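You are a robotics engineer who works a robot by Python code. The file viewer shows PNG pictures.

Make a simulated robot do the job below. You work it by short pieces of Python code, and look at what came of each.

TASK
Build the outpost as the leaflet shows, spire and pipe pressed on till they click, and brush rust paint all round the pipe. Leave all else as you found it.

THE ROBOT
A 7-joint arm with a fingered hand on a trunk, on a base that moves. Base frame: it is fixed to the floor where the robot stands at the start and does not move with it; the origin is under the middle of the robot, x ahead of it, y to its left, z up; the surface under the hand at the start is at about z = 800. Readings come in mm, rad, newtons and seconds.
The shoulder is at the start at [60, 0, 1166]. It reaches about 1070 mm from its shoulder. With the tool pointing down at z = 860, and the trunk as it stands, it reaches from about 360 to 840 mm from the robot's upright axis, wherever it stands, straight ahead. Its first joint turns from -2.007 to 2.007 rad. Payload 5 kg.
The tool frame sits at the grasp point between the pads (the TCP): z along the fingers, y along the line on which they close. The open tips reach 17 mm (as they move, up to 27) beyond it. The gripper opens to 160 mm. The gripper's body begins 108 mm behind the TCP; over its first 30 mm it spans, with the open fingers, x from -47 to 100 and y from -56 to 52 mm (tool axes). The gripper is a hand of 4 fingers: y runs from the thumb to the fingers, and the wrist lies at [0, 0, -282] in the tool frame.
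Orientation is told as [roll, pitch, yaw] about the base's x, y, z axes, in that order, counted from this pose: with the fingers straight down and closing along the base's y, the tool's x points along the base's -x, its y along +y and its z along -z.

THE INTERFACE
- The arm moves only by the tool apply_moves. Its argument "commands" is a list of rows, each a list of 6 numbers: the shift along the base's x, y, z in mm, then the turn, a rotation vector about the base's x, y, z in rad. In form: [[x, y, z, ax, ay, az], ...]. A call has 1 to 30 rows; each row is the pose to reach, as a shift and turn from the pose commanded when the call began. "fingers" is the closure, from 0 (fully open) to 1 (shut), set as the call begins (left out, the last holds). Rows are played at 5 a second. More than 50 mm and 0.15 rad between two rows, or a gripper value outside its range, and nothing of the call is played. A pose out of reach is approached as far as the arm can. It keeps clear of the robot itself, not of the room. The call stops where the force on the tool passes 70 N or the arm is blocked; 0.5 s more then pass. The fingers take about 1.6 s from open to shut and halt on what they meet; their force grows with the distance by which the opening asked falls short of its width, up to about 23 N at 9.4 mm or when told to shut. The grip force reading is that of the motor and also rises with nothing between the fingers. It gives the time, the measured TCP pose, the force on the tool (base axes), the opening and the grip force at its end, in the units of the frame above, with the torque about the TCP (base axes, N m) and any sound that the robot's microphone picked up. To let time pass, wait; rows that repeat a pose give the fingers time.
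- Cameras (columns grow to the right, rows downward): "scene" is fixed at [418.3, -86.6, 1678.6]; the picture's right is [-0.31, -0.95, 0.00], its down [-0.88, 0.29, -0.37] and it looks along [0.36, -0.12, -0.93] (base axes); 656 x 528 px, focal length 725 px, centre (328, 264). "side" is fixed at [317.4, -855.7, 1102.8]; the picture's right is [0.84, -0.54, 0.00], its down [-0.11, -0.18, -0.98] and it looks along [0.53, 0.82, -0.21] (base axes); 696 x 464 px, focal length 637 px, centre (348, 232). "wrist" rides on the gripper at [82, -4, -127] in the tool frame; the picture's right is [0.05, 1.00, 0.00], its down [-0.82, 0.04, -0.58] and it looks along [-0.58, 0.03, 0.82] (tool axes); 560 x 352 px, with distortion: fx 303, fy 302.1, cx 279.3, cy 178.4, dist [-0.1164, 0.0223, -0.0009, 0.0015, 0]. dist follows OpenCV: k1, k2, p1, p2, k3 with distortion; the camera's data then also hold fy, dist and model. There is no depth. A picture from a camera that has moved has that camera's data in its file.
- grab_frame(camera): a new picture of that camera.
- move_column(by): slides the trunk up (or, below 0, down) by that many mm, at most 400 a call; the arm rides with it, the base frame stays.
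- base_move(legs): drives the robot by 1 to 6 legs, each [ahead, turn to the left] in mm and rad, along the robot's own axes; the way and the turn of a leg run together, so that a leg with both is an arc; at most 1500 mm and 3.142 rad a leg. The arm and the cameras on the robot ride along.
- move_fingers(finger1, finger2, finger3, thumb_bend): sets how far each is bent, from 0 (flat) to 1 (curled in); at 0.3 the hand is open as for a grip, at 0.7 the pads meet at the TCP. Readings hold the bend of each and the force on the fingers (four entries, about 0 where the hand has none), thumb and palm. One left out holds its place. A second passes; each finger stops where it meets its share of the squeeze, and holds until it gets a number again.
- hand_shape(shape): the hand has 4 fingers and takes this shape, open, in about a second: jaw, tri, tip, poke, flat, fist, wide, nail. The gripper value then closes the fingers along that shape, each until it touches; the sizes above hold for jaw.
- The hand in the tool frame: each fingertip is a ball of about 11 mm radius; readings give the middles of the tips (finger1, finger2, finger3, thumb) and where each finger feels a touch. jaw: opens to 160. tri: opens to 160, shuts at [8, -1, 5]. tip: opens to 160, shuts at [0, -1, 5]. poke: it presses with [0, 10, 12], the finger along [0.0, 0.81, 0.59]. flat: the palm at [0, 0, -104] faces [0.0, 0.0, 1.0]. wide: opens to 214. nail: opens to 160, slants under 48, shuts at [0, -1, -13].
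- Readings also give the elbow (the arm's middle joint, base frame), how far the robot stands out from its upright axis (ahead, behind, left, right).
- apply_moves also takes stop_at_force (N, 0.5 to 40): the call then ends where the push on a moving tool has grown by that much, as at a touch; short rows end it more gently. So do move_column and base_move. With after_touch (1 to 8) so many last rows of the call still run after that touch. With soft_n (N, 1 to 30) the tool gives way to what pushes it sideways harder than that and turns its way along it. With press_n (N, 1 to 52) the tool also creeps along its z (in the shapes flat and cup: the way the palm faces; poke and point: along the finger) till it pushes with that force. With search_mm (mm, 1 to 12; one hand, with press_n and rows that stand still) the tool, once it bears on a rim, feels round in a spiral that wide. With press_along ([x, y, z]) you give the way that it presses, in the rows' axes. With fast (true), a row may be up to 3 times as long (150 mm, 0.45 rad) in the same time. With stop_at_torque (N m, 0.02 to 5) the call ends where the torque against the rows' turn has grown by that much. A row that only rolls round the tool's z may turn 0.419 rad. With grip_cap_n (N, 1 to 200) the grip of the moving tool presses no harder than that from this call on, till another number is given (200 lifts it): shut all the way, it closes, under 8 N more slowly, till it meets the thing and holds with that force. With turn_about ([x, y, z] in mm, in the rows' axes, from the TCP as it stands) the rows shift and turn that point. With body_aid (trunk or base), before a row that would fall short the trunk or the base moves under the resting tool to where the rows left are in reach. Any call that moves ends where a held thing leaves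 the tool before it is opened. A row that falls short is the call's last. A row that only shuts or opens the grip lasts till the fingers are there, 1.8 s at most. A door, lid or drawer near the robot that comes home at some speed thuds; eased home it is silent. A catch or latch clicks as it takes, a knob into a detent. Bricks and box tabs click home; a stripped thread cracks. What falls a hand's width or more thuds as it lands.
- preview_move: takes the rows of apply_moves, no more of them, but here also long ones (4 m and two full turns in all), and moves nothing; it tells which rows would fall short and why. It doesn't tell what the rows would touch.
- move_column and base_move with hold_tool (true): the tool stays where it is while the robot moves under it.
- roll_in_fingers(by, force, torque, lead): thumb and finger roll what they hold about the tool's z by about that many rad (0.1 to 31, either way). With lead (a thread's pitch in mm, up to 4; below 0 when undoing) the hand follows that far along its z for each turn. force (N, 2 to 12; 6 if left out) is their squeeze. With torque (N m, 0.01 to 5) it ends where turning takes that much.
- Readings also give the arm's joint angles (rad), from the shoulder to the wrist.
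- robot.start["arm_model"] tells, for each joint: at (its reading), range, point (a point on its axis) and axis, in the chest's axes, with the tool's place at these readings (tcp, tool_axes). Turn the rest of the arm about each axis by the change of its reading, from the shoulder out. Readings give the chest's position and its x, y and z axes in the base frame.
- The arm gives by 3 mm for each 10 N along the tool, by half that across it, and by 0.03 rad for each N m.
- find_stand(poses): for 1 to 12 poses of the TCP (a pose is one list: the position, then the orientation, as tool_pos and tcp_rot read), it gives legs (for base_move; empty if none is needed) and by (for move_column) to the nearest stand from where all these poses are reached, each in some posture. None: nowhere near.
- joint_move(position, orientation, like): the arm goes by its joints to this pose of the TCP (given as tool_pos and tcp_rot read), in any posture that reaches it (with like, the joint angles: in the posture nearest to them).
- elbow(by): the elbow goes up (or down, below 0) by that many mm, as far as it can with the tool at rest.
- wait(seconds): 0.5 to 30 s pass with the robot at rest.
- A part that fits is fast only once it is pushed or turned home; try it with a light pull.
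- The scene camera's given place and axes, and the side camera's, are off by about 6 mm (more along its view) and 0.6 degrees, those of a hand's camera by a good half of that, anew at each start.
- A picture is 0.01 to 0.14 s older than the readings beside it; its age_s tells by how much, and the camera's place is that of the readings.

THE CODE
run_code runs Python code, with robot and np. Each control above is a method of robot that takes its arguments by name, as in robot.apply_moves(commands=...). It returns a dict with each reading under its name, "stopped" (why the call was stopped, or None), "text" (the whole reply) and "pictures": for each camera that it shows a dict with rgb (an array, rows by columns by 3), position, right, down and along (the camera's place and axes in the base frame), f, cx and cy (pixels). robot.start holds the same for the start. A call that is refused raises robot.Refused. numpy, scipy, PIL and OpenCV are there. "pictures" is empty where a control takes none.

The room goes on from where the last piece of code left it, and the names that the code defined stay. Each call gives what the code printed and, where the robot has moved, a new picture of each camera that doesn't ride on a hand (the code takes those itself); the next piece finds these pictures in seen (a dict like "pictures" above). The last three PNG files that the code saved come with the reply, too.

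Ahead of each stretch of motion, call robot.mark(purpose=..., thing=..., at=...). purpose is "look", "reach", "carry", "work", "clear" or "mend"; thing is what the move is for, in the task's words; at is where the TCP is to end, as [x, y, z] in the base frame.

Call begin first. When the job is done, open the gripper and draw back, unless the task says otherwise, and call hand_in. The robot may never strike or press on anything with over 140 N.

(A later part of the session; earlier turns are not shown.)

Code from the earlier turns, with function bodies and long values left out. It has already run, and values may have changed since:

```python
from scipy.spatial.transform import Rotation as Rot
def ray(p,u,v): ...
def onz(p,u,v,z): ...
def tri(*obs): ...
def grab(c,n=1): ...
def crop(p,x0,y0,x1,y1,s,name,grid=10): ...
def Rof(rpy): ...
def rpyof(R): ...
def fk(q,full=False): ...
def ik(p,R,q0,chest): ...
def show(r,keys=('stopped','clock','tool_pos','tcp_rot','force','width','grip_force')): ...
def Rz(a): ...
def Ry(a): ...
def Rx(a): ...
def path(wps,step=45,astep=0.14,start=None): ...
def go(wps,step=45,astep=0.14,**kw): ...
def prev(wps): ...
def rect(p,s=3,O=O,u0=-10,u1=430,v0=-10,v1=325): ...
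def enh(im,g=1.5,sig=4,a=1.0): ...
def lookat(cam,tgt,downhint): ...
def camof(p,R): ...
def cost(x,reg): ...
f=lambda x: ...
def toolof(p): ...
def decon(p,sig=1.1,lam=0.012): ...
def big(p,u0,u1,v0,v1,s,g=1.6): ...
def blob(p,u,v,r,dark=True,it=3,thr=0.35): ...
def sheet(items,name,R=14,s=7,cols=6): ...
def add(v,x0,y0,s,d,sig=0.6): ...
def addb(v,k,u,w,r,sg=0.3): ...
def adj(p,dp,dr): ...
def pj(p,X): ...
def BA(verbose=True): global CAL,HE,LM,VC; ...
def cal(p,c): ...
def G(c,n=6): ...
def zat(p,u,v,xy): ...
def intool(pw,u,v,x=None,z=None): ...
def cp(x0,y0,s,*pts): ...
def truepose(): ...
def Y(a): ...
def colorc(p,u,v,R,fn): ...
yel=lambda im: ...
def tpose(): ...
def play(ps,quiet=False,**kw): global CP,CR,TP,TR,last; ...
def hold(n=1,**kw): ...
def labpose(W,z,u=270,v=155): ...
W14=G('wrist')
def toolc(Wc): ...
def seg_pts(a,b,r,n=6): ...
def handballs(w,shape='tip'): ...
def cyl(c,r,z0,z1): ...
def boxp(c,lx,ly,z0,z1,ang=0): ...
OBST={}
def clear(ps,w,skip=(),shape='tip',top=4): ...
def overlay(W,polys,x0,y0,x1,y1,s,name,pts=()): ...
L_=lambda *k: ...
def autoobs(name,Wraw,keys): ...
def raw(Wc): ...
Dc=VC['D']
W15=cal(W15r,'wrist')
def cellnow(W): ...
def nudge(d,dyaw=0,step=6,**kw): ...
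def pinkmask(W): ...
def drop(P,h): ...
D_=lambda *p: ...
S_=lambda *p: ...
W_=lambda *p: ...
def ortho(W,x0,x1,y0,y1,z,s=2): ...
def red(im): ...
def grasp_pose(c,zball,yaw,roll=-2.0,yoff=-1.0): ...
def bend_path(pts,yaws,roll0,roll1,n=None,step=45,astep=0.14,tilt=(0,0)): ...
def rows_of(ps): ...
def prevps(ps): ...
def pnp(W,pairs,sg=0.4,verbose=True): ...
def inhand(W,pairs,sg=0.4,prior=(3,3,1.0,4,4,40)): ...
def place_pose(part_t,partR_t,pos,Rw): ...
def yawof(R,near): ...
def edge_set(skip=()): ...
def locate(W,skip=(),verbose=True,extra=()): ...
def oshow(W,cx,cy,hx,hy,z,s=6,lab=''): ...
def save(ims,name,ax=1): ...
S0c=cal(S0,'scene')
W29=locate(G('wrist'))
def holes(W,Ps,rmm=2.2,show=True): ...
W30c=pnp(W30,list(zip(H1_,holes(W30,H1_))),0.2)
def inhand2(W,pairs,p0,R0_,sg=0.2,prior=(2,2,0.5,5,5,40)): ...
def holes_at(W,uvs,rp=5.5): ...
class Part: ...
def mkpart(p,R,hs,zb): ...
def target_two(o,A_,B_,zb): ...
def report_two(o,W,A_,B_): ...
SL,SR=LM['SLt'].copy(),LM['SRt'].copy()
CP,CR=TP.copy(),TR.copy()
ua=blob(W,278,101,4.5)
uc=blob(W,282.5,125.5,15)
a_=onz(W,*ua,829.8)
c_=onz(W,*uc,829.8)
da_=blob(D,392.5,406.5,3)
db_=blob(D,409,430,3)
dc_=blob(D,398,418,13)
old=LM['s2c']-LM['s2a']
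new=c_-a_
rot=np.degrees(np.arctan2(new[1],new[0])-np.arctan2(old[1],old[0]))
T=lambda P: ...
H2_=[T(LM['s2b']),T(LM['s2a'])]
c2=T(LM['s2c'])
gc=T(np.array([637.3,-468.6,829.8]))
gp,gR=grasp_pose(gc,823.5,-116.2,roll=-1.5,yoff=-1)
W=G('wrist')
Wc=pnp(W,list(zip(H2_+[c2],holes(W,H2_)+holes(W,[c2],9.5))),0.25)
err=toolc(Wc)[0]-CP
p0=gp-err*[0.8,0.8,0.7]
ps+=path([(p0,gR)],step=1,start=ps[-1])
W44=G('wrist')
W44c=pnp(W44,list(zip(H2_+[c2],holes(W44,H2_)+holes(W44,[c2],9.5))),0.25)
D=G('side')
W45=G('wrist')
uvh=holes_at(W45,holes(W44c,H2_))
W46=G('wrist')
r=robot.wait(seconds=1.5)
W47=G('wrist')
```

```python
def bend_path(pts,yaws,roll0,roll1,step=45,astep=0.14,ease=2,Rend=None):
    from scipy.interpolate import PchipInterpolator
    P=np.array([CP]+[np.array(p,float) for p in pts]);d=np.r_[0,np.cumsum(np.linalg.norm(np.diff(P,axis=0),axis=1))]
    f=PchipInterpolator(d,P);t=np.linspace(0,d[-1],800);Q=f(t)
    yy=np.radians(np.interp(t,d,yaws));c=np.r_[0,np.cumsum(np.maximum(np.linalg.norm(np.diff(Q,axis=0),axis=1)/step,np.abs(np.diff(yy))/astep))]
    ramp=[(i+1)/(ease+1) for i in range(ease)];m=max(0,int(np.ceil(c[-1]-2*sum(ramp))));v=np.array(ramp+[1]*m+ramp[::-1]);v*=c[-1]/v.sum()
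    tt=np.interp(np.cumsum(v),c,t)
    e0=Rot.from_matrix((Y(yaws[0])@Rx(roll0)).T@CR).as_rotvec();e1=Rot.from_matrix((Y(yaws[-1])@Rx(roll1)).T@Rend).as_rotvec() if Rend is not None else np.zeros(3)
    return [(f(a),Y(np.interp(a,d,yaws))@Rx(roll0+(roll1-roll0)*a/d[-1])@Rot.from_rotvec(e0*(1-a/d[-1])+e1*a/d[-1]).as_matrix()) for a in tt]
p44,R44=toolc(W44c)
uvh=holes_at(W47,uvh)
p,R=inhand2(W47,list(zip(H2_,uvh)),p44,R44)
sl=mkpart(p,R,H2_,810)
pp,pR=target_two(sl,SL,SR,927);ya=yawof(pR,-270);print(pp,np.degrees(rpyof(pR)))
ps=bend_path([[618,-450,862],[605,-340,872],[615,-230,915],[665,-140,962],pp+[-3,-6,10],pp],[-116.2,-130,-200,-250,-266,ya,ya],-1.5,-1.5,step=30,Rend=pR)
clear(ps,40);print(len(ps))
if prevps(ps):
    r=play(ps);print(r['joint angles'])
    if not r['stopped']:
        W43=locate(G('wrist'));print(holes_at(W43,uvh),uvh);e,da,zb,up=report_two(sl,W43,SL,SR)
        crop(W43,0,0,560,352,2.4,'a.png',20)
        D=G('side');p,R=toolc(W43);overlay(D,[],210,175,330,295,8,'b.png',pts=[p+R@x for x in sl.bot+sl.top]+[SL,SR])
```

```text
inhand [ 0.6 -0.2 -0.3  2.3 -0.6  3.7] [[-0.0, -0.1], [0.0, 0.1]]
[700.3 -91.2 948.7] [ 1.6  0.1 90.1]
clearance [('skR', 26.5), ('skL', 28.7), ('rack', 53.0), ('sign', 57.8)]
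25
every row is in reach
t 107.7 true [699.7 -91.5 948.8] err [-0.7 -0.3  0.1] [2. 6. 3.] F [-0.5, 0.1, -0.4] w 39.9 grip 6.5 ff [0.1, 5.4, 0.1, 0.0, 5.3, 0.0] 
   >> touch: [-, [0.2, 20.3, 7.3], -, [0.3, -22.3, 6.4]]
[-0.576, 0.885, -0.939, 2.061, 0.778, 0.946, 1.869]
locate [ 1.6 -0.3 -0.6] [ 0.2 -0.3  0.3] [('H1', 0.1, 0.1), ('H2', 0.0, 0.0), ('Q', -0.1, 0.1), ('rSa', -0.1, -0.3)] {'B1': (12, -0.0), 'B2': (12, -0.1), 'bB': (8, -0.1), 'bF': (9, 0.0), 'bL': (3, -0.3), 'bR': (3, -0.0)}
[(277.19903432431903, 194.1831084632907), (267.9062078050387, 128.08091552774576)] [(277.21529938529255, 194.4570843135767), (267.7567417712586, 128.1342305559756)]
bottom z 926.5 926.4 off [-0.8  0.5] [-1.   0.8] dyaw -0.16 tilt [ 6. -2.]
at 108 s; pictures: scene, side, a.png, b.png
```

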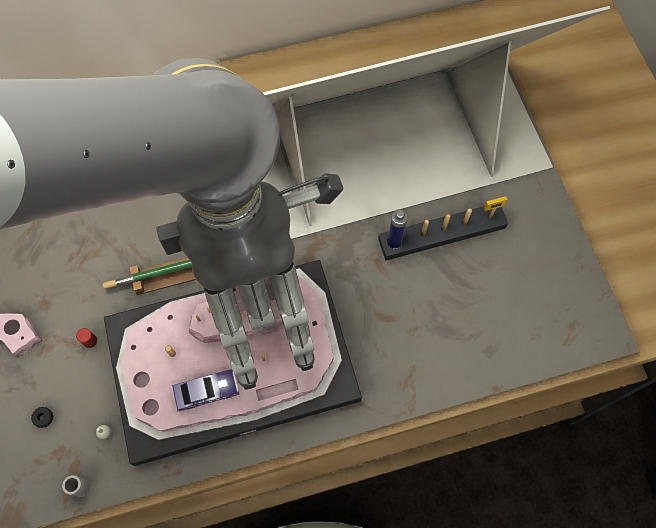

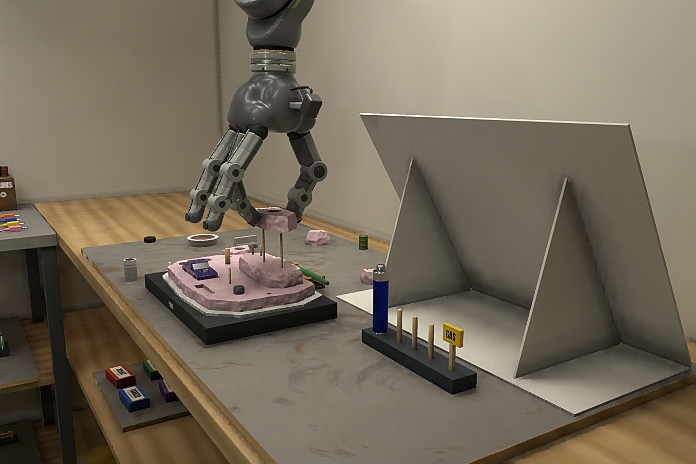

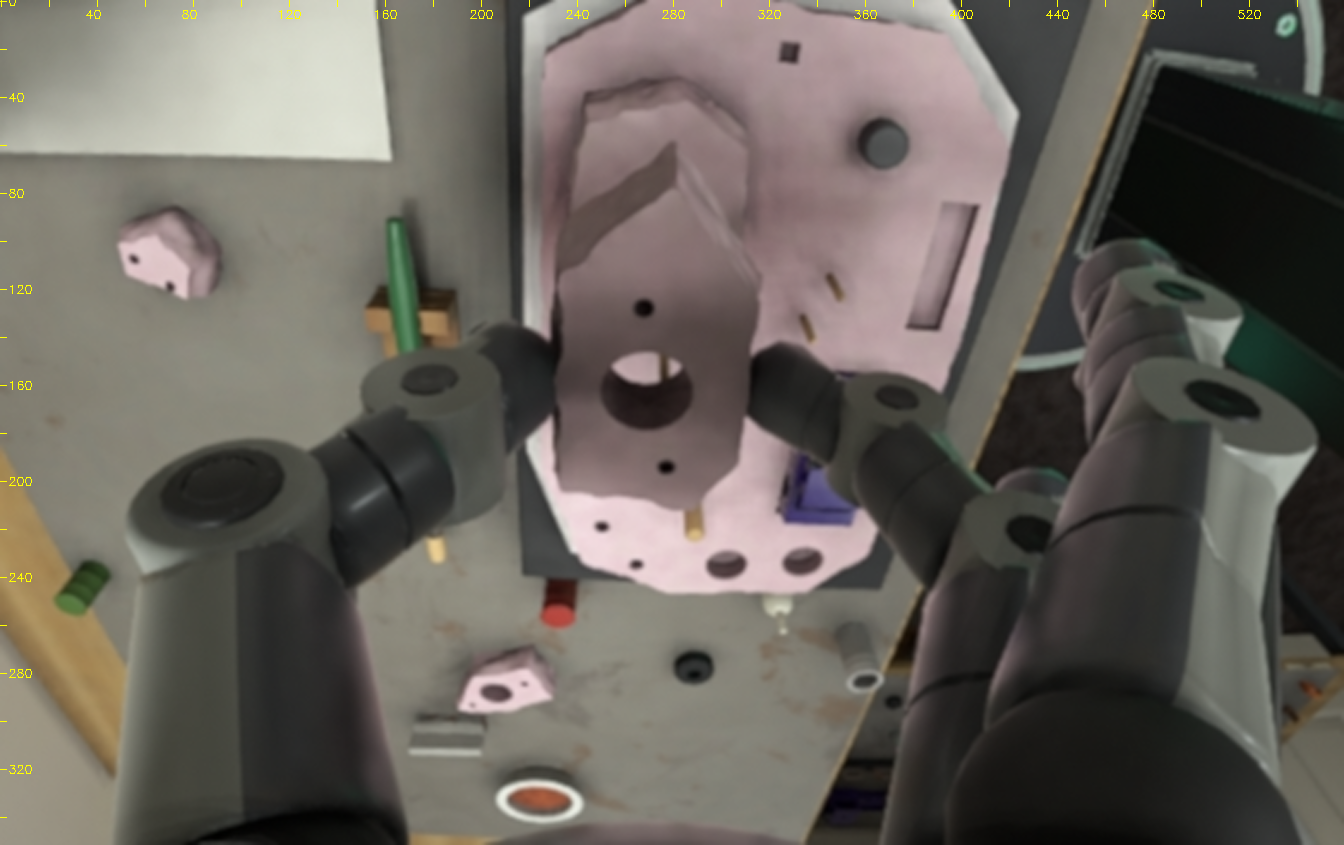

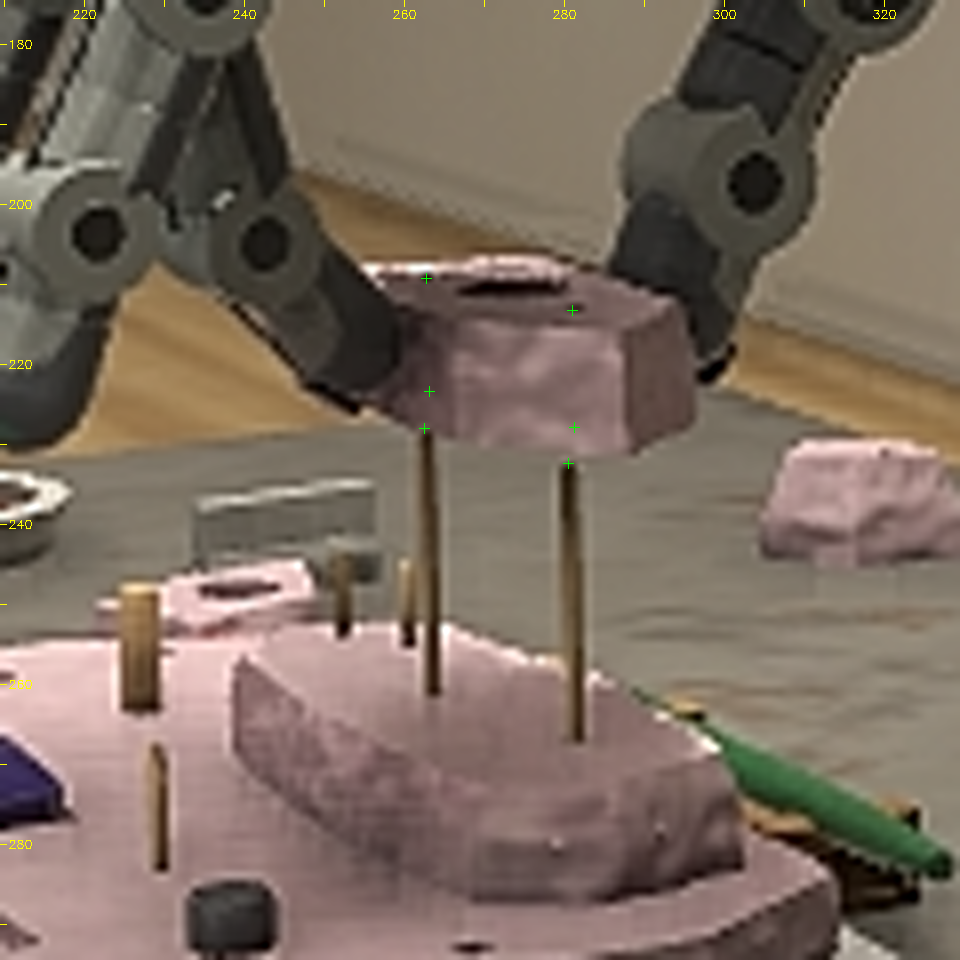

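```python
def level(up,gain=1.0):
    ax=np.cross(up,[0,0,1.]);return Rot.from_rotvec(ax*gain).as_matrix()
def align_two(o,A_,B_,z,tol=0.4,nmax=3,W=None,skip=()):
    for i in range(nmax+1):
        if W is None: W=locate(G('wrist'),verbose=False,skip=skip)
        e,da,zb,up=report_two(o,W,A_,B_)
        if i==nmax or (i>0 and np.linalg.norm(e)<tol and abs(da)<0.5): return e,da,zb
        p,R=toolc(W);dR=Rz(da)@(level(up) if i==0 else np.eye(3));arm=R@((o.bot[0]+o.bot[1])/2)
        dz=z-zb if i==0 else min(0,max(-0.4,z-0.8-zb))
        go([(CP+np.array([*e,dz])-(dR@arm-arm),dR@CR)],step=6,quiet=True);W=None
clear([(CP-[0,0,54],CR)],48,skip=('slab1',))
e,da,zb=align_two(sl,SL,SR,922,W=W43)
if np.linalg.norm(e)<0.6:
    robot.mark(purpose='work',thing='middle foam slab',at=[700,-91,895])
    p0=CP+[*(e*0.7),915-zb]
    ps=path([(p0,None)],step=1.5)+path([(p0+[0,0,-18],None)],step=4,start=(p0,CR))
    r=play(ps,stop_at_force=3)
    W=locate(G('wrist'));e,da,zb,up=report_two(sl,W,SL,SR)
    crop(W,190,60,350,230,5,'a.png')
```

```text
clearance [('car', 17.6), ('stub', 21.7), ('pkR', 21.9), ('skL', 24.2)]
bottom z 926.5 926.4 off [-0.8  0.5] [-1.   0.8] dyaw -0.16 tilt [ 6. -2.]
bottom z 921.5 921.5 off [0.  0.8] [0.2 1.2] dyaw 0.35 tilt [-3.  0.]
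bottom z 921.4 921.4 off [ 0.1 -0.1] [-0.1  0.2] dyaw -0.13 tilt [-3.  0.]
t 110.9 true [700.1 -91.  930.9] err [ 0.7 -1.6  0. ] [ 1.  4. -0.] F [-1.0, 1.0, 0.7] w 39.9 grip 6.7 ff [0.1, 5.4, 0.0, 0.0, 5.3, 0.0] STOP stopped in row 9: the force on the tool changed by as much as was aske
   >> touch: [-, [-0.1, 20.6, 7.1], -, [-0.3, -21.9, 5.8]]
locate [ 0.1  0.1 -0.1] [-0.  -0.5 -0. ] [('H1', 0.2, 0.0), ('H2', 0.0, 0.1), ('Q', 0.0, 0.1), ('rSa', -0.1, -0.2)] {'B1': (12, 0.0), 'B2': (12, -0.0), 'bB': (8, -0.1), 'bF': (9, 0.0), 'bL': (3, -0.3), 'bR': (3, -0.1)}
bottom z 909.1 909.1 off [ 0.  -0.4] [-0.2 -0.1] dyaw -0.16 tilt [-2.  1.]
at 111 s; pictures: scene, side, a.png
```

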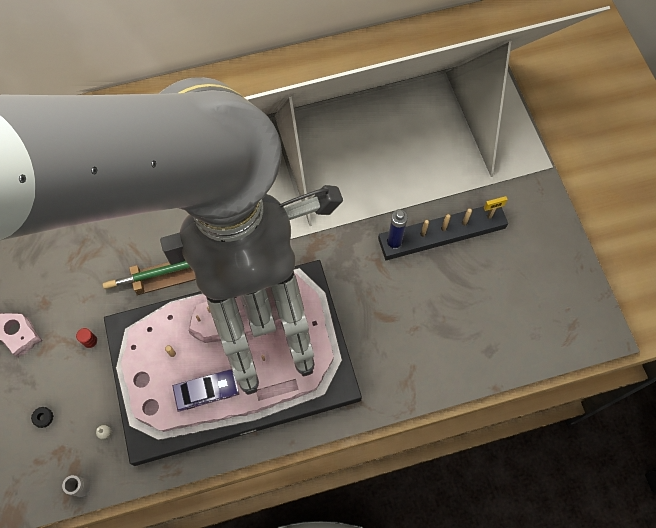

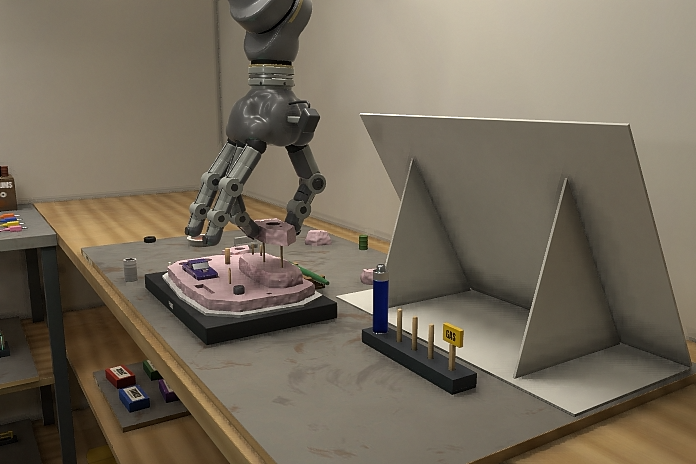

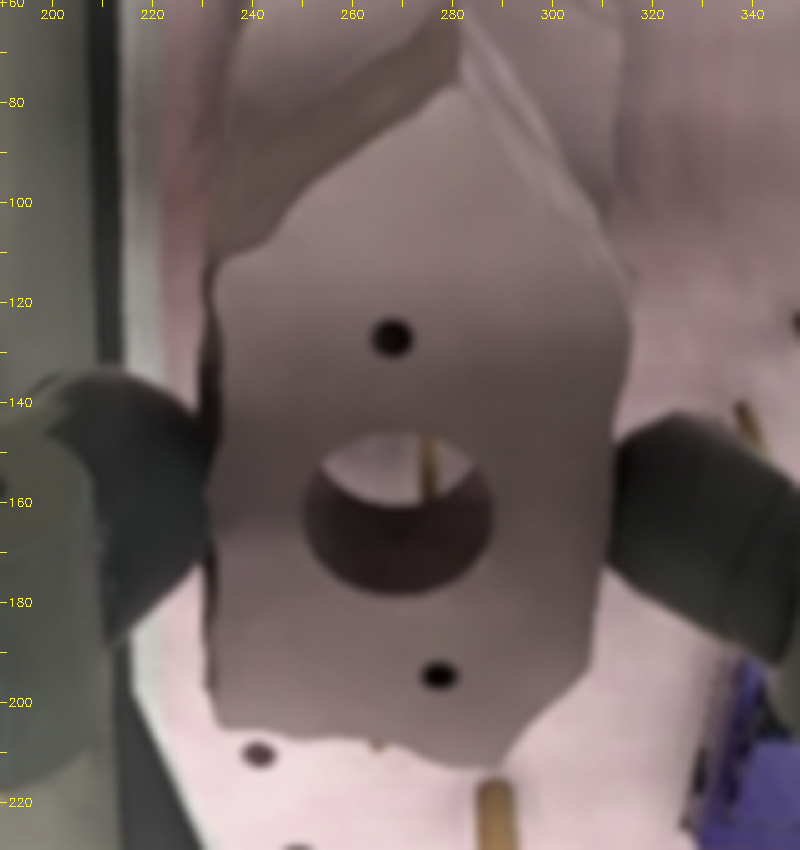

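```python
p0=CP+[-0.3,0.1,-4];p1=p0+[0,0,-27]
ps=path([(p0,None)],step=4)+path([(p1,None)],step=4,start=(p0,CR))+path([(p1+[0,0,-8],None)],step=1.3,start=(p1,CR))
r=play(ps,stop_at_force=4.5)
W=locate(G('wrist'));e,da,zb,up=report_two(sl,W,SL,SR)
crop(W,190,60,350,230,5,'a.png');D=G('side');crop(D,210,205,330,305,8,'b.png');
```

```text
t 114.5 true [698.4 -90.2 894.4] err [-0.8 -0.9  2.5] [ 1.  3. -0.] F [0.5, 1.7, 0.6] w 39.6 grip 7.0 ff [0.0, 5.9, 0.1, 0.0, 6.2, 0.0] 
   >> touch: [-, [-0.2, 21.4, 6.7], -, [-0.4, -22.1, 6.4]]
locate [ 1.2 -0.7 -0.9] [ 0.5 -0.7  0. ] [('H1', 0.1, 0.1), ('H2', 0.0, 0.1), ('H3', 0.0, 0.1), ('Q', -0.0, 0.1), ('rSa', -0.1, -0.3)] {'B1': (12, -0.1), 'B2': (12, -0.1), 'bB': (9, -0.1), 'bF': (9, -0.0), 'bL': (3, -0.3), 'bR': (3, -0.0)}
bottom z 871.7 871.8 off [ 0.6 -0.4] [ 0.4 -0.1] dyaw -0.15 tilt [-3.  1.]
at 114 s; pictures: scene, side, a.png, b.png
```

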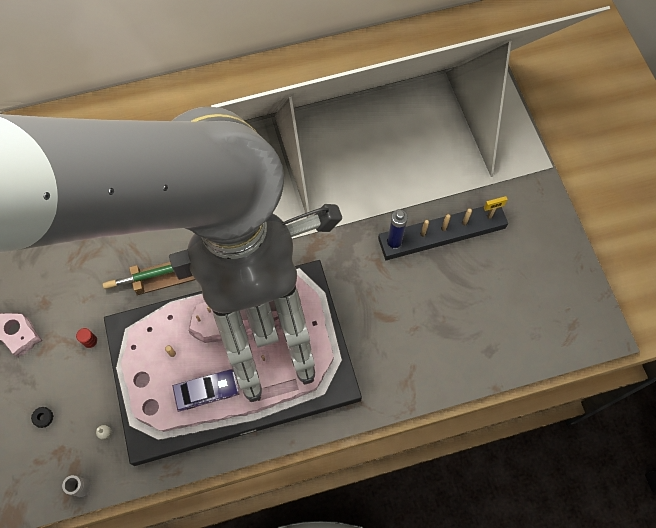

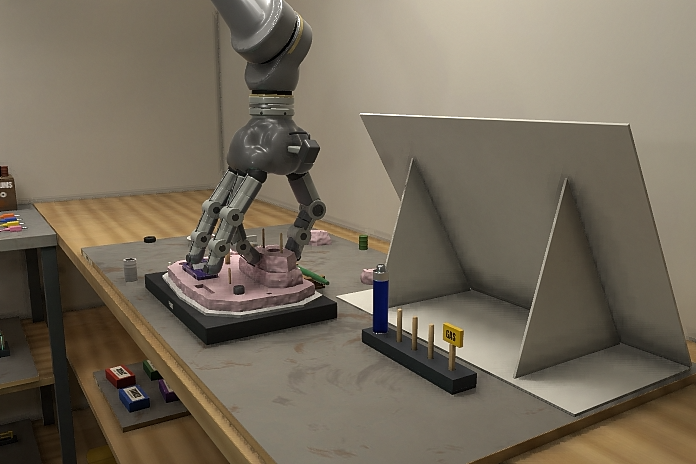

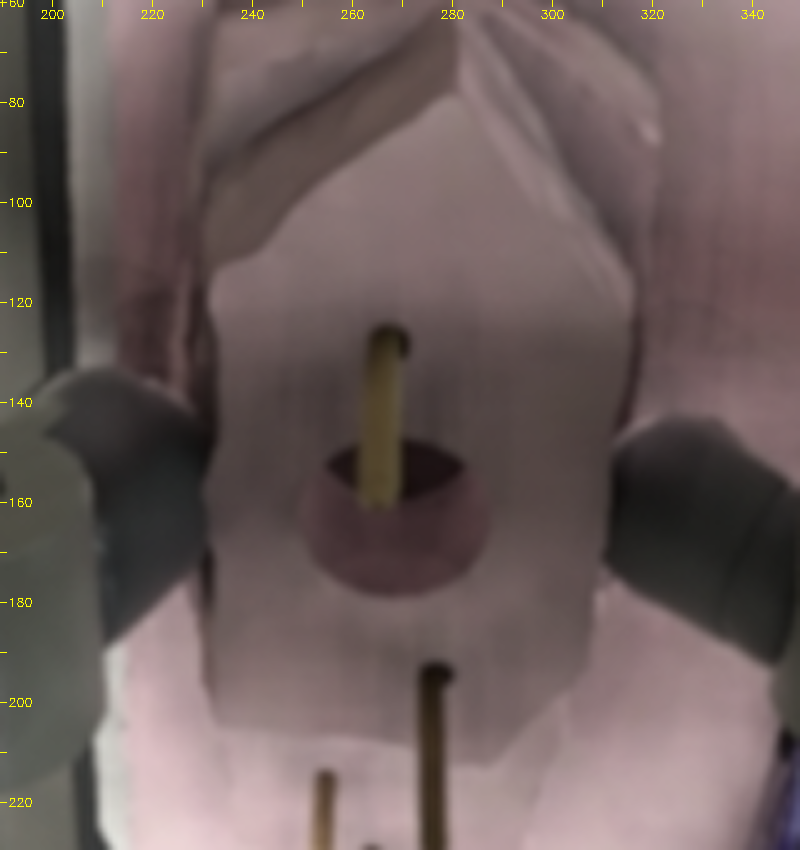

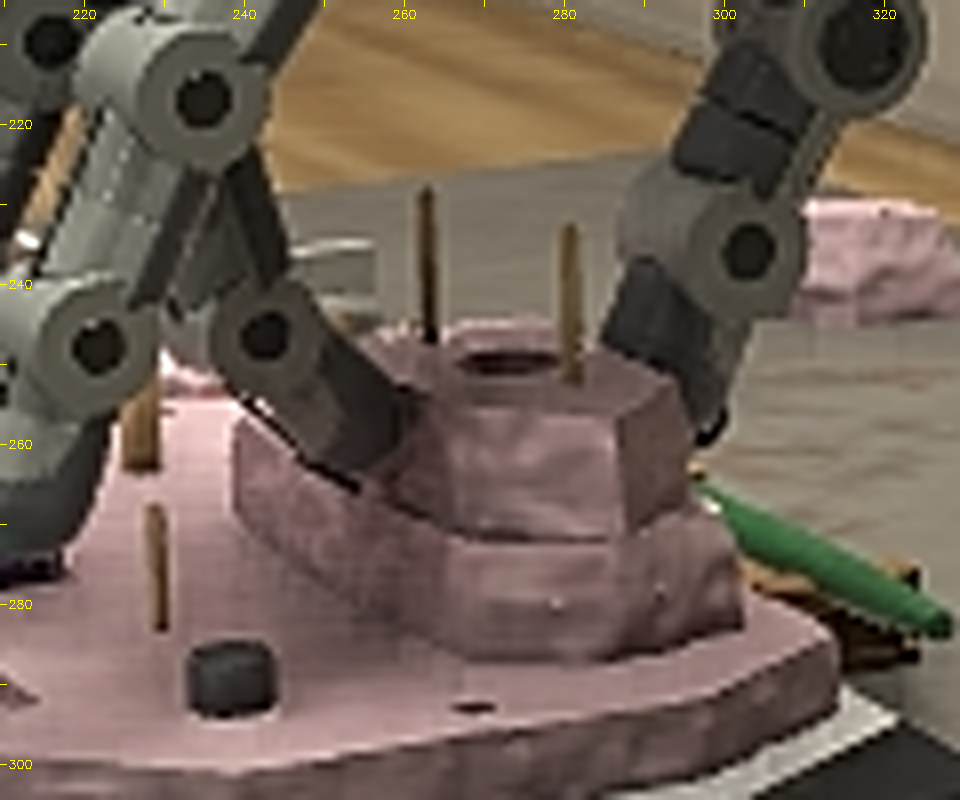

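```python
robot.mark(purpose='clear',thing='middle foam slab',at=[699,-90,950])
r=play([(CP.copy(),CR.copy())]*2+path([(CP+[0,0,56],None)],step=19),fingers=1-56/160)
W48=locate(G('wrist'))
OBST['slab2']=boxp((699,-95),44,78,880,892,9)
save([oshow(VC['W7'],778,200,42,42,826.9,5.3,'W7 top'),oshow(W14,778,200,42,42,826.9,5.3,'W14 top'),oshow(S0c,778,200,42,42,826.9,5.3,'S top')],'a.png')
save([oshow(VC['W7'],778,200,42,42,811,5.3,'W7 bottom'),oshow(W14,778,200,42,42,811,5.3,'W14 bottom'),oshow(S0c,778,200,42,42,811,5.3,'S bottom')],'b.png')
crop(W48,150,0,420,260,4.2,'c.png');
```

```text
t 116.8 true [696.7 -90.7 948.6] err [-2.4 -1.4  0.8] [ 2.  3. -2.] F [0.6, 0.2, 0.5] w 55.7 grip 0.0 ff [0.1, 0.0, 0.0, 0.0, 0.0, 0.0] 
locate [ 1.1 -0.4  0.2] [ 0.1 -0.5 -0.5] [('H1', 0.1, 0.0), ('H2', -0.0, 0.1), ('H3', 0.0, 0.1), ('Q', -0.0, 0.1), ('rSa', -0.1, -0.2)] {'B1': (12, -0.1), 'B2': (12, -0.0), 'bB': (8, -0.1), 'bF': (9, 0.1), 'bL': (3, -0.2), 'bR': (3, -0.1)}
at 117 s; pictures: scene, side, a.png, b.png, c.png
```

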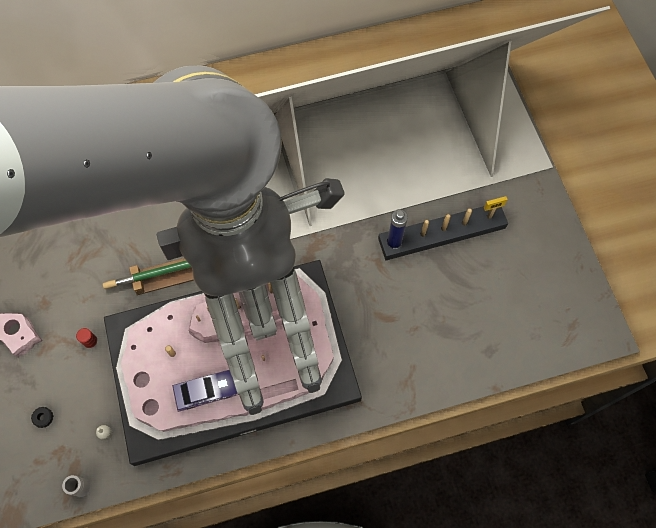

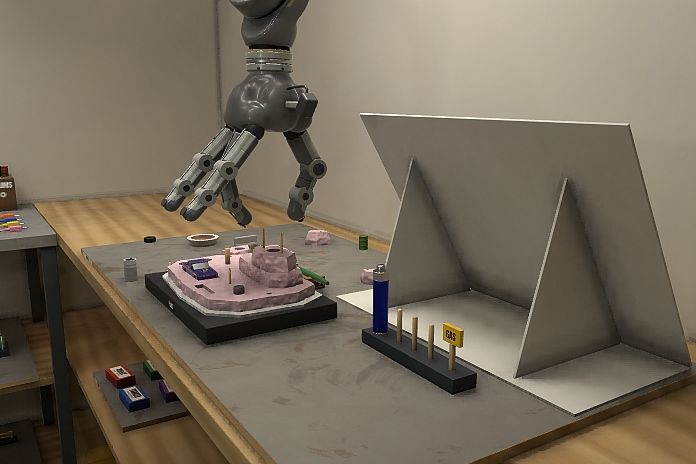

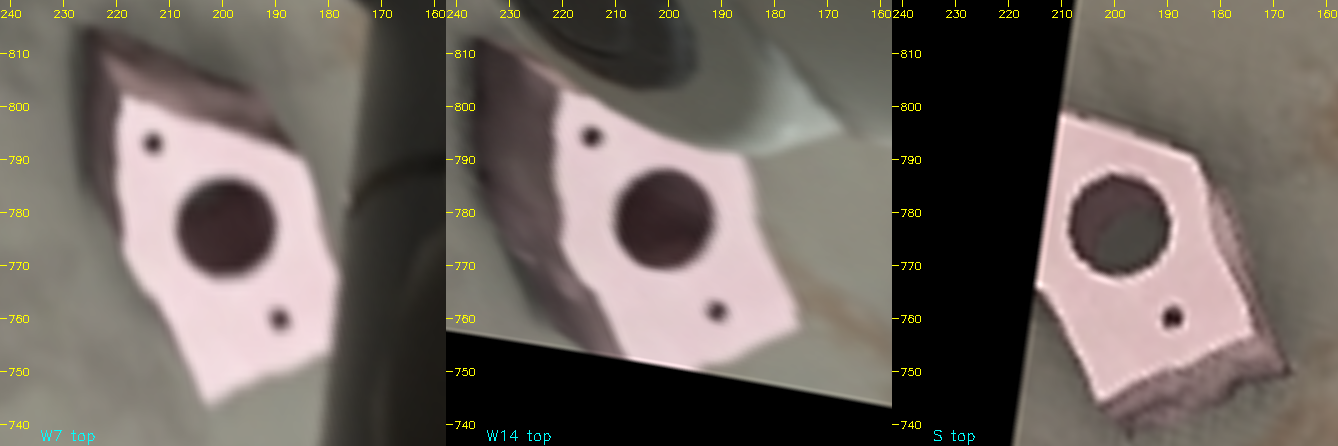

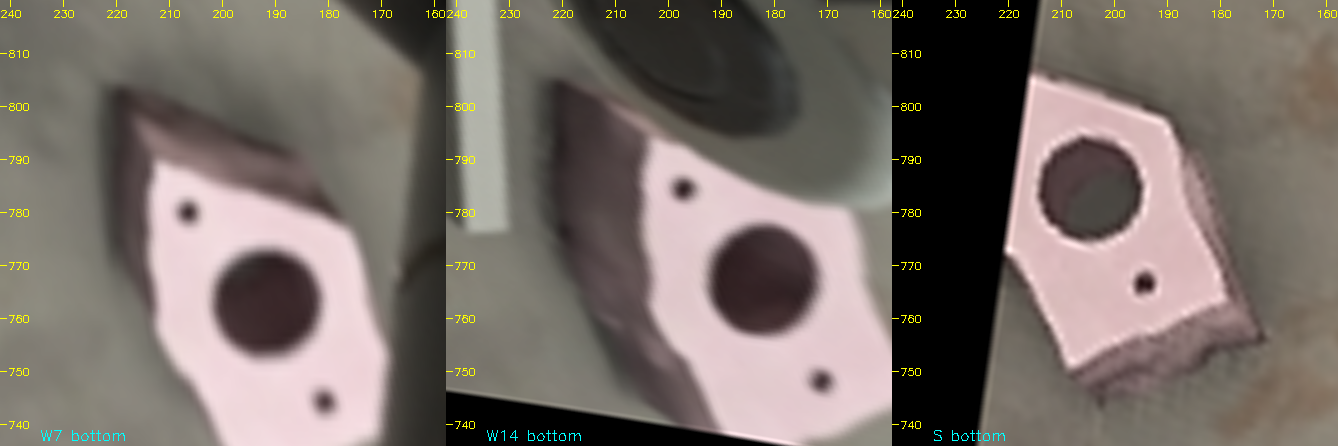

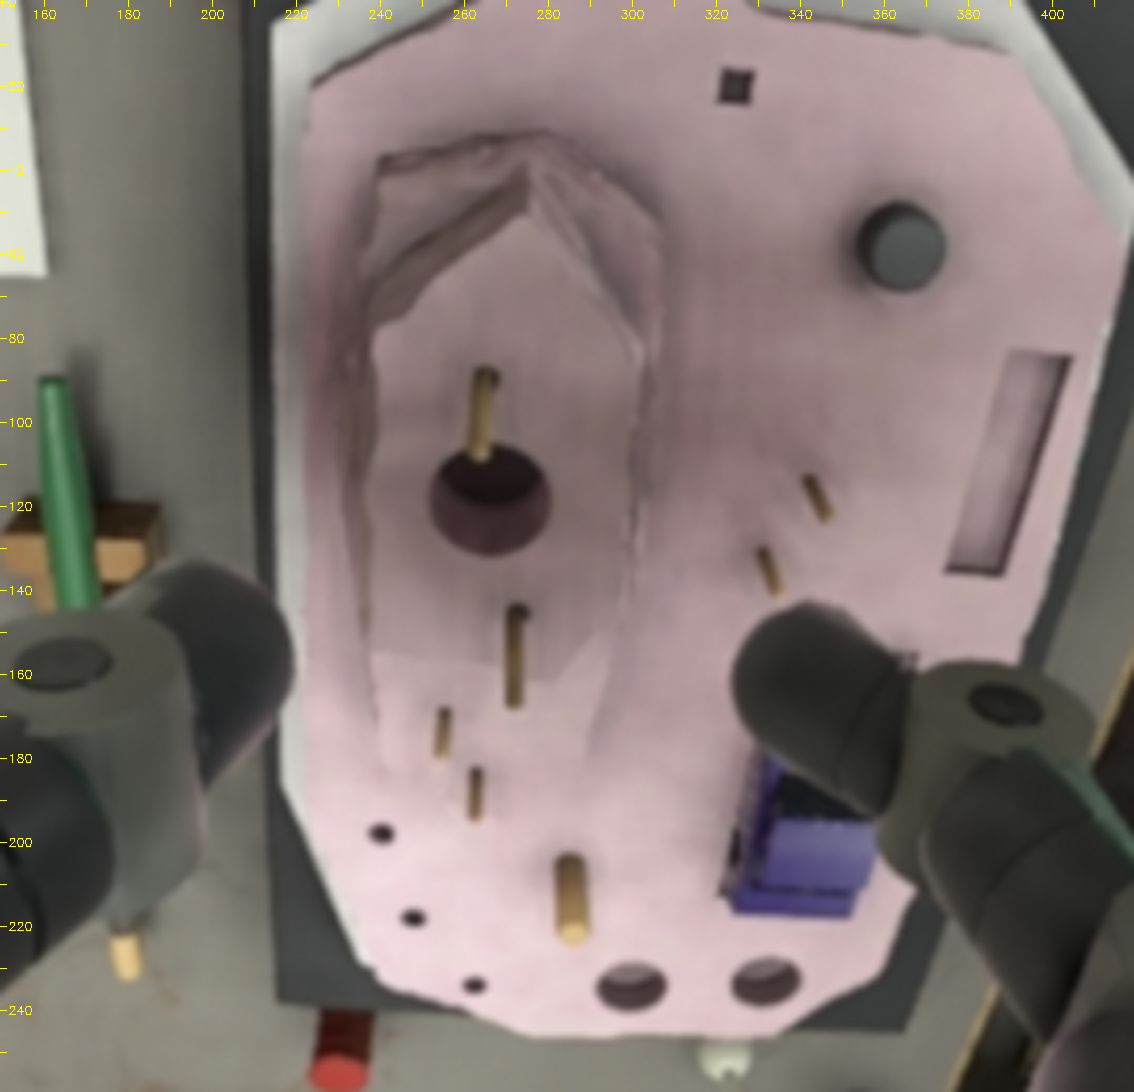

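```python
W6c=VC['W6'];W30l=W30c
print('brush tip',tri((W6c,232,136.6),(S0c,102.6,285.2),(W30l,214,252),(W15,357.5,280.5)))
print('brush end',tri((W6c,388.7,148.3),(S0c,236,251),(W15,187,276),(Dc,328.5,282.5)))
print('red top',tri((W6c,205,182),(S0c,84,335.3),(W30l,177,291),(W43,232,255.5)))
print('pipe top',tri((W6c,186.3,275.3),(S0c,71,484.3),(W29,317.3,259.7),(VC['W0'],526,132.7),(Dc,129.3,258.7)))
print('spire tip',tri((W6c,209.3,251.3),(S0c,100.3,430.3),(W29,268,231),(Dc,168.7,262)))
print('tyre1',tri((W6c,162,216.5),(S0c,41.5,416.3),(W29,232.5,257),(VC['W2'],501,61)))
print('dish',tri((W6c,26.5,151),(VC['W7'],220,304),(Dc,202,236.5),(W43,224.5,333)))
S=G('scene',6)
save([crop(S0c,20,395,130,510,6,'a.png'),crop(W29,215,200,340,275,6,'a.png')],'a.png')
save([crop(Dc,110,245,180,290,10,'b.png'),crop(W30l,160,260,200,352,6,'b.png')],'b.png')
```

```text
brush tip (array([795.2,  82.9, 831.2]), array([0.3, 0.3, 0.5, 0.5]))
brush end (array([790.7, -86.4, 829.9]), array([0.7, 1.2, 0.3, 1.4]))
red top (array([737.2, 115.1, 835.7]), array([0.4, 0.3, 0.4, 0.4]))
pipe top (array([570.5, 157.4, 844.6]), array([0.9, 0.1, 0.4, 0.3, 0.9]))
spire tip (array([621.1, 118.6, 839.9]), array([1.3, 2.1, 0.8, 1.1]))
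tyre1 (array([661.5, 185.1, 817.3]), array([0.3, 0.3, 0.3, 0.3]))
dish (array([760.2, 338. , 823.7]), array([1.2, 0.1, 1.5, 0.5]))
at 117 s; pictures: a.png, b.png
```

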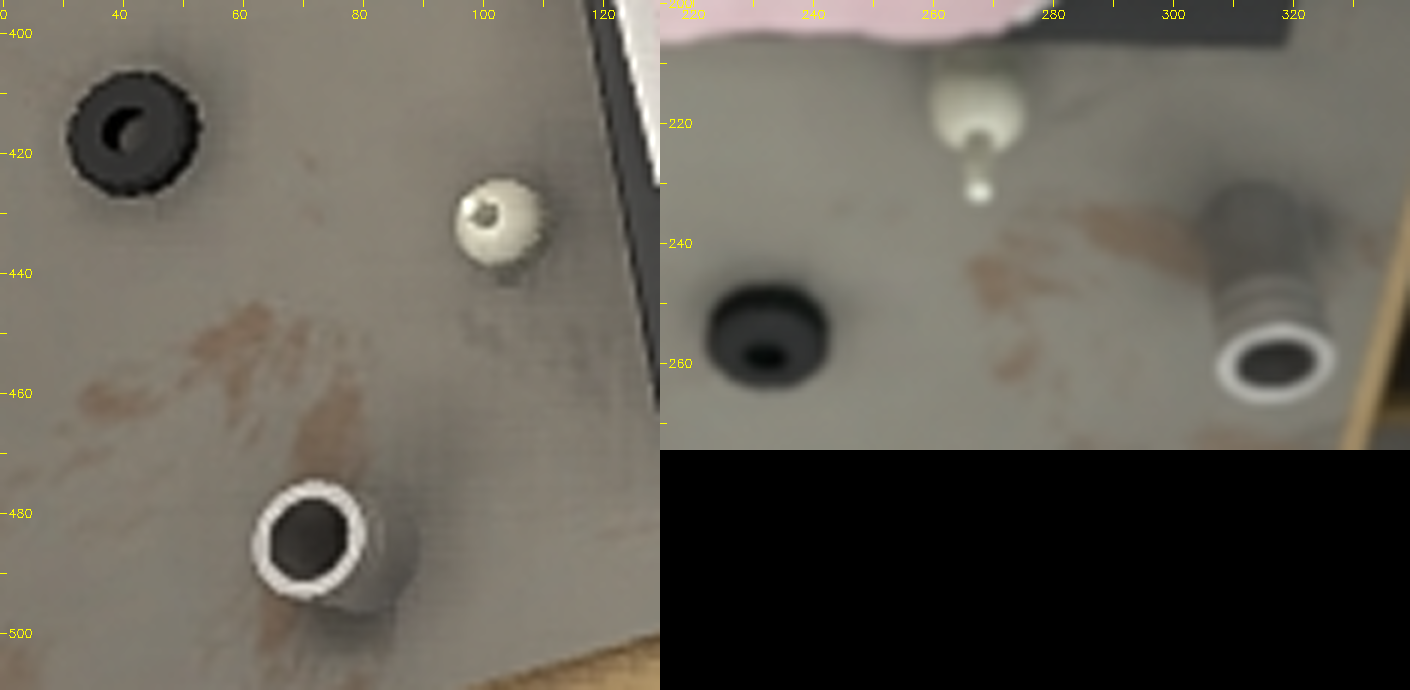

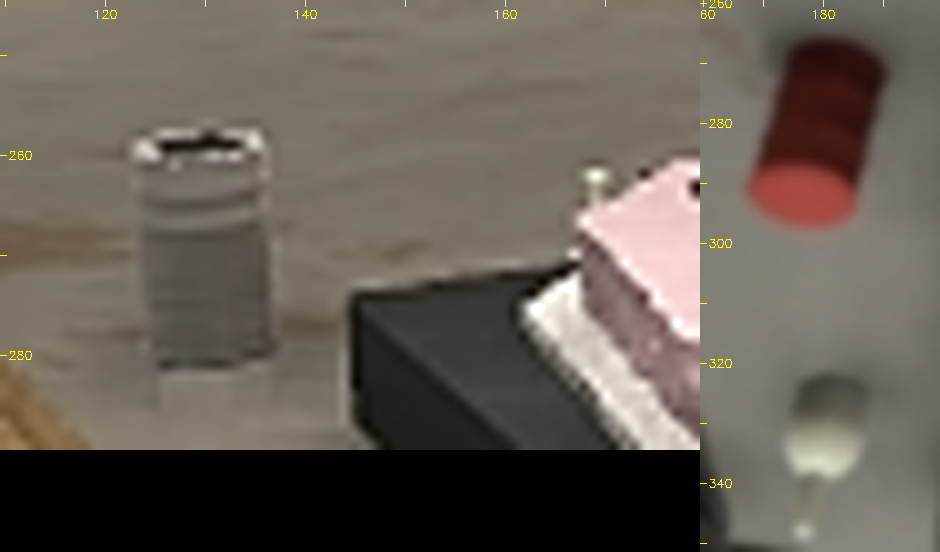

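```python
BT,BE=np.array([795.2,82.9,831.0]),np.array([790.7,-86.4,830.3])
OBST['brush']=np.vstack([BT+(BE-BT)*t+o for t in np.linspace(0,1,35) for o in([4,0,0],[-4,0,0],[0,0,4.5])])
OBST['rest']=boxp((793,0),26,92,815,834,-1.5)
OBST['red']=cyl((737.2,115.1),8,815,836);OBST['pipe']=cyl((570.5,157.4),10.5,815,845);OBST['spire']=cyl((621,118.5),8.5,815,841);OBST['tyre1']=cyl((661.5,185),12,815,820);OBST['dish']=cyl((760,338),31,815,824)
OBST['slab3']=np.array([[x,y,827] for x,y in [(802,219),(790,185),(757,174),(744,202),(772,219),(777,199),(796,202),(773,180),(750,188),(758,211),(787,219)]])
gc=np.array([780,201.2])
gp,gR=grasp_pose(gc,825,-169,roll=-1.0,yoff=-1)
hp=gp+[0,0,36]
ps=bend_path([[705,-30,965],[755,130,935],hp+[0,0,18],hp],[-270,-255,-195,-169,-169],-1.5,-1.0,ease=1)
clear(ps,58);clear([(gp,gR)],56,skip=('slab3',));print(len(ps))
robot.mark(purpose='reach',thing='top foam slab',at=[float(x) for x in gp])
H3_=[LM['s3b'].copy(),LM['s3a'].copy()];c3=LM['s3c'].copy()
if prevps(ps):
    r=play(ps,fingers=1-56/160);print(r['joint angles'],r['fingertips'])
    W49=G('wrist',8);crop(W49,0,0,560,352,2.4,'a.png',20)
    W49c=pnp(W49,list(zip(H3_+[c3],holes(W49,H3_)+holes(W49,[c3],9.5))),0.25)
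```

```text
clearance [('barrier', 22.1), ('red', 25.4), ('foam', 29.9), ('slab3', 29.9)]
clearance [('barrier', 4.3), ('brush', 12.0), ('red', 12.2), ('rest', 18.4)]
14
every row is in reach
t 120.0 true [780.  198.2 868.1] err [-0.2 -2.2 -0.3] [-5.  1. -3.] F [-0.4, -0.3, 0.1] w 55.7 grip 0.1 ff [0.1, 0.0, 0.1, 0.0, 0.1, 0.0] 
[-0.723, 0.995, -0.469, 1.679, 0.459, 0.74, 1.089] [[29.9, 121.3, -11.5], [-0.2, 38.4, 6.1], [-30.7, 124.5, -14.0], [0.3, -39.9, 4.0]]
pnp [ 1.3  0.4 -0.6] [[-0.2, -0.2], [0.2, -0.1], [-0.0, 0.3]]
at 120 s; pictures: scene, side, a.png
```

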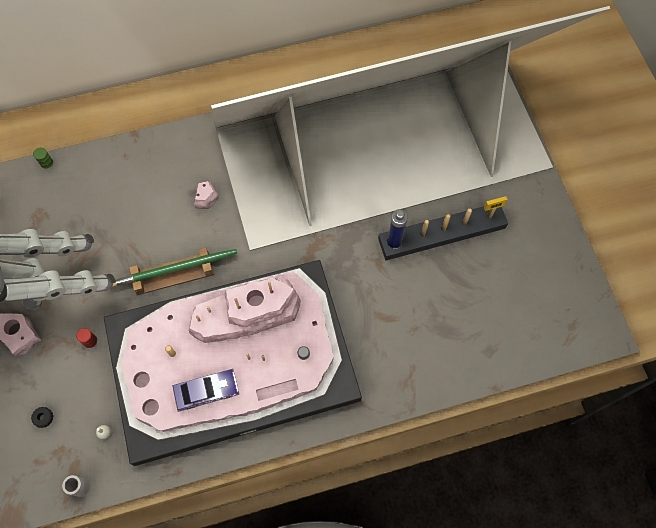

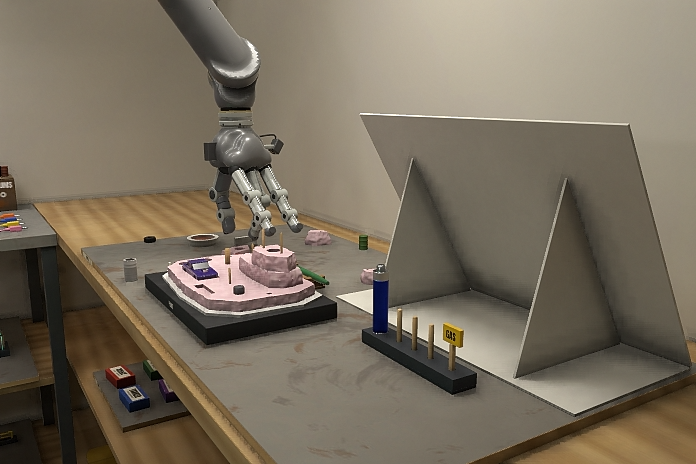

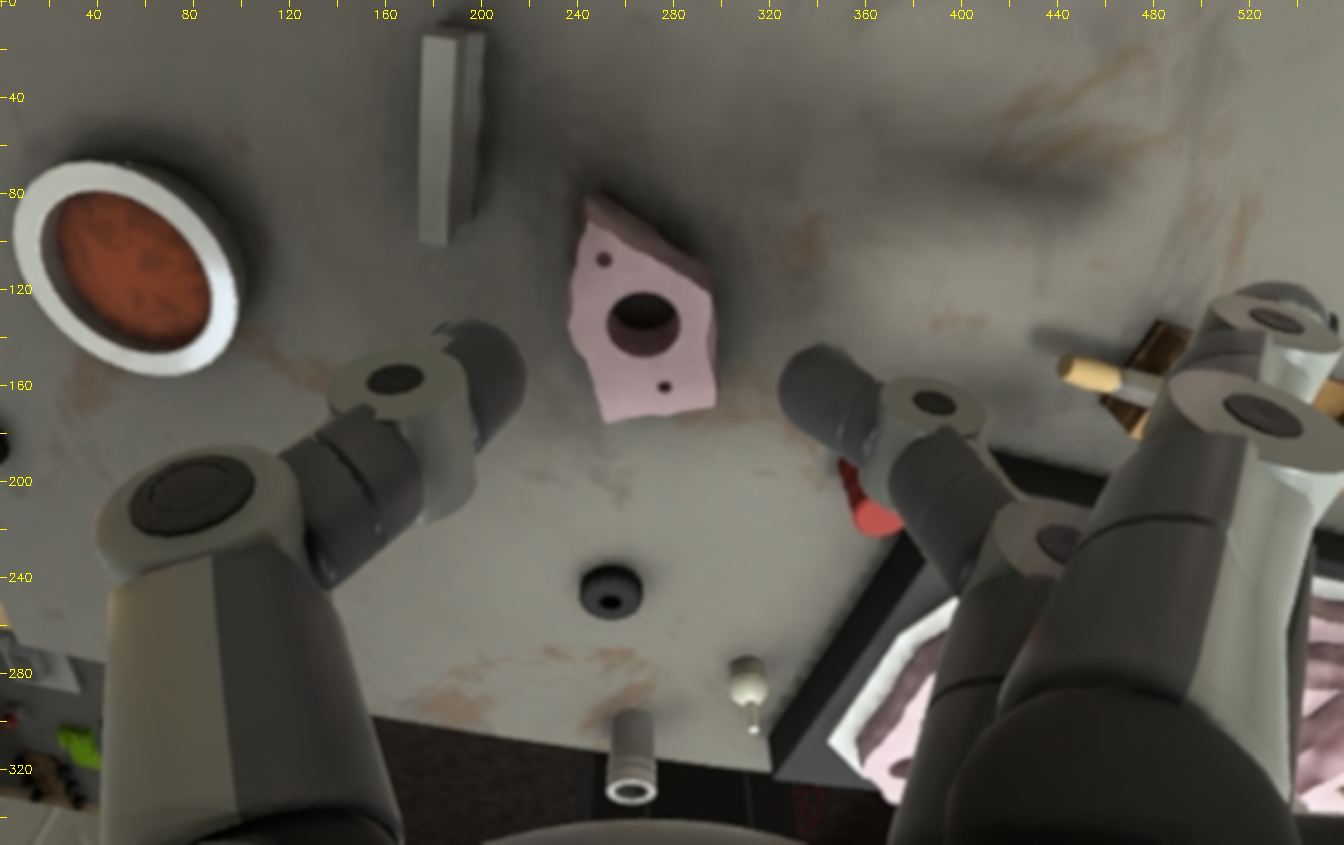

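```python
W7c=VC['W7']
BAR=[tri((W7c,*a),(W49c,*b)) for a,b in [((316.6,242.9),(175.3,14.2)),((326.2,243.2),(190,14.8)),((322.4,289.5),(185.6,101)),((314,289.4),(173.6,100.3))]]
for b in BAR:print(b)
B4=np.array([b[0] for b in BAR]);bc=B4.mean(0);d=B4[0]+B4[1]-B4[2]-B4[3];bang=np.degrees(np.arctan2(d[1],d[0]));print(bc,bang,np.linalg.norm(d)/2)
OBST['barrier']=np.vstack([boxp(bc,45,7.5,820,bc[2],bang),boxp(bc,45,12,812,816,bang)])
clear([(gp,gR)],56,skip=('slab3',))
err=toolc(W49c)[0]-CP;print(err)
p0=gp-err*[0.8,0.8,0.7]
ps=path([(p0+[0,0,3],gR)],step=12);ps+=path([(p0,gR)],step=1,start=ps[-1])
r=play(ps,stop_at_force=2)
W50=G('wrist');W50c=pnp(W50,list(zip(H3_+[c3],holes(W50,H3_)+holes(W50,[c3],9.5))),0.25);print(toolc(W50c)[0],gp)
crop(W50,150,40,400,230,5,'a.png');
```

```text
(array([835.9, 259.9, 833.3]), array([0.1, 0.1]))
(array([837.2, 252.5, 834.9]), array([0.2, 0.2]))
(array([791.8, 250.2, 835.2]), array([0.1, 0.1]))
(array([790.3, 257.1, 833.9]), array([0.1, 0.1]))
[813.8 254.9 834.3] 3.1464969654119512 45.5808186660416
clearance [('barrier', 7.9), ('brush', 12.0), ('red', 12.2), ('rest', 18.4)]
[ 1.2 -1.7 -0.9]
t 122.2 true [777.9 201.3 833.8] err [-1.3 -0.4  0.8] [-4.  0. -4.] F [-0.3, -0.3, 0.0] w 55.7 grip 0.3 ff [0.0, 0.1, 0.0, 0.0, 0.0, 0.1] 
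pnp [ 1.1 -0.4 -0.4] [[-0.3, -0.1], [0.2, -0.2], [0.1, 0.6]]
[779.1 200.8 833.4] [780.2 200.3 832.3]
at 122 s; pictures: scene, side, a.png
```

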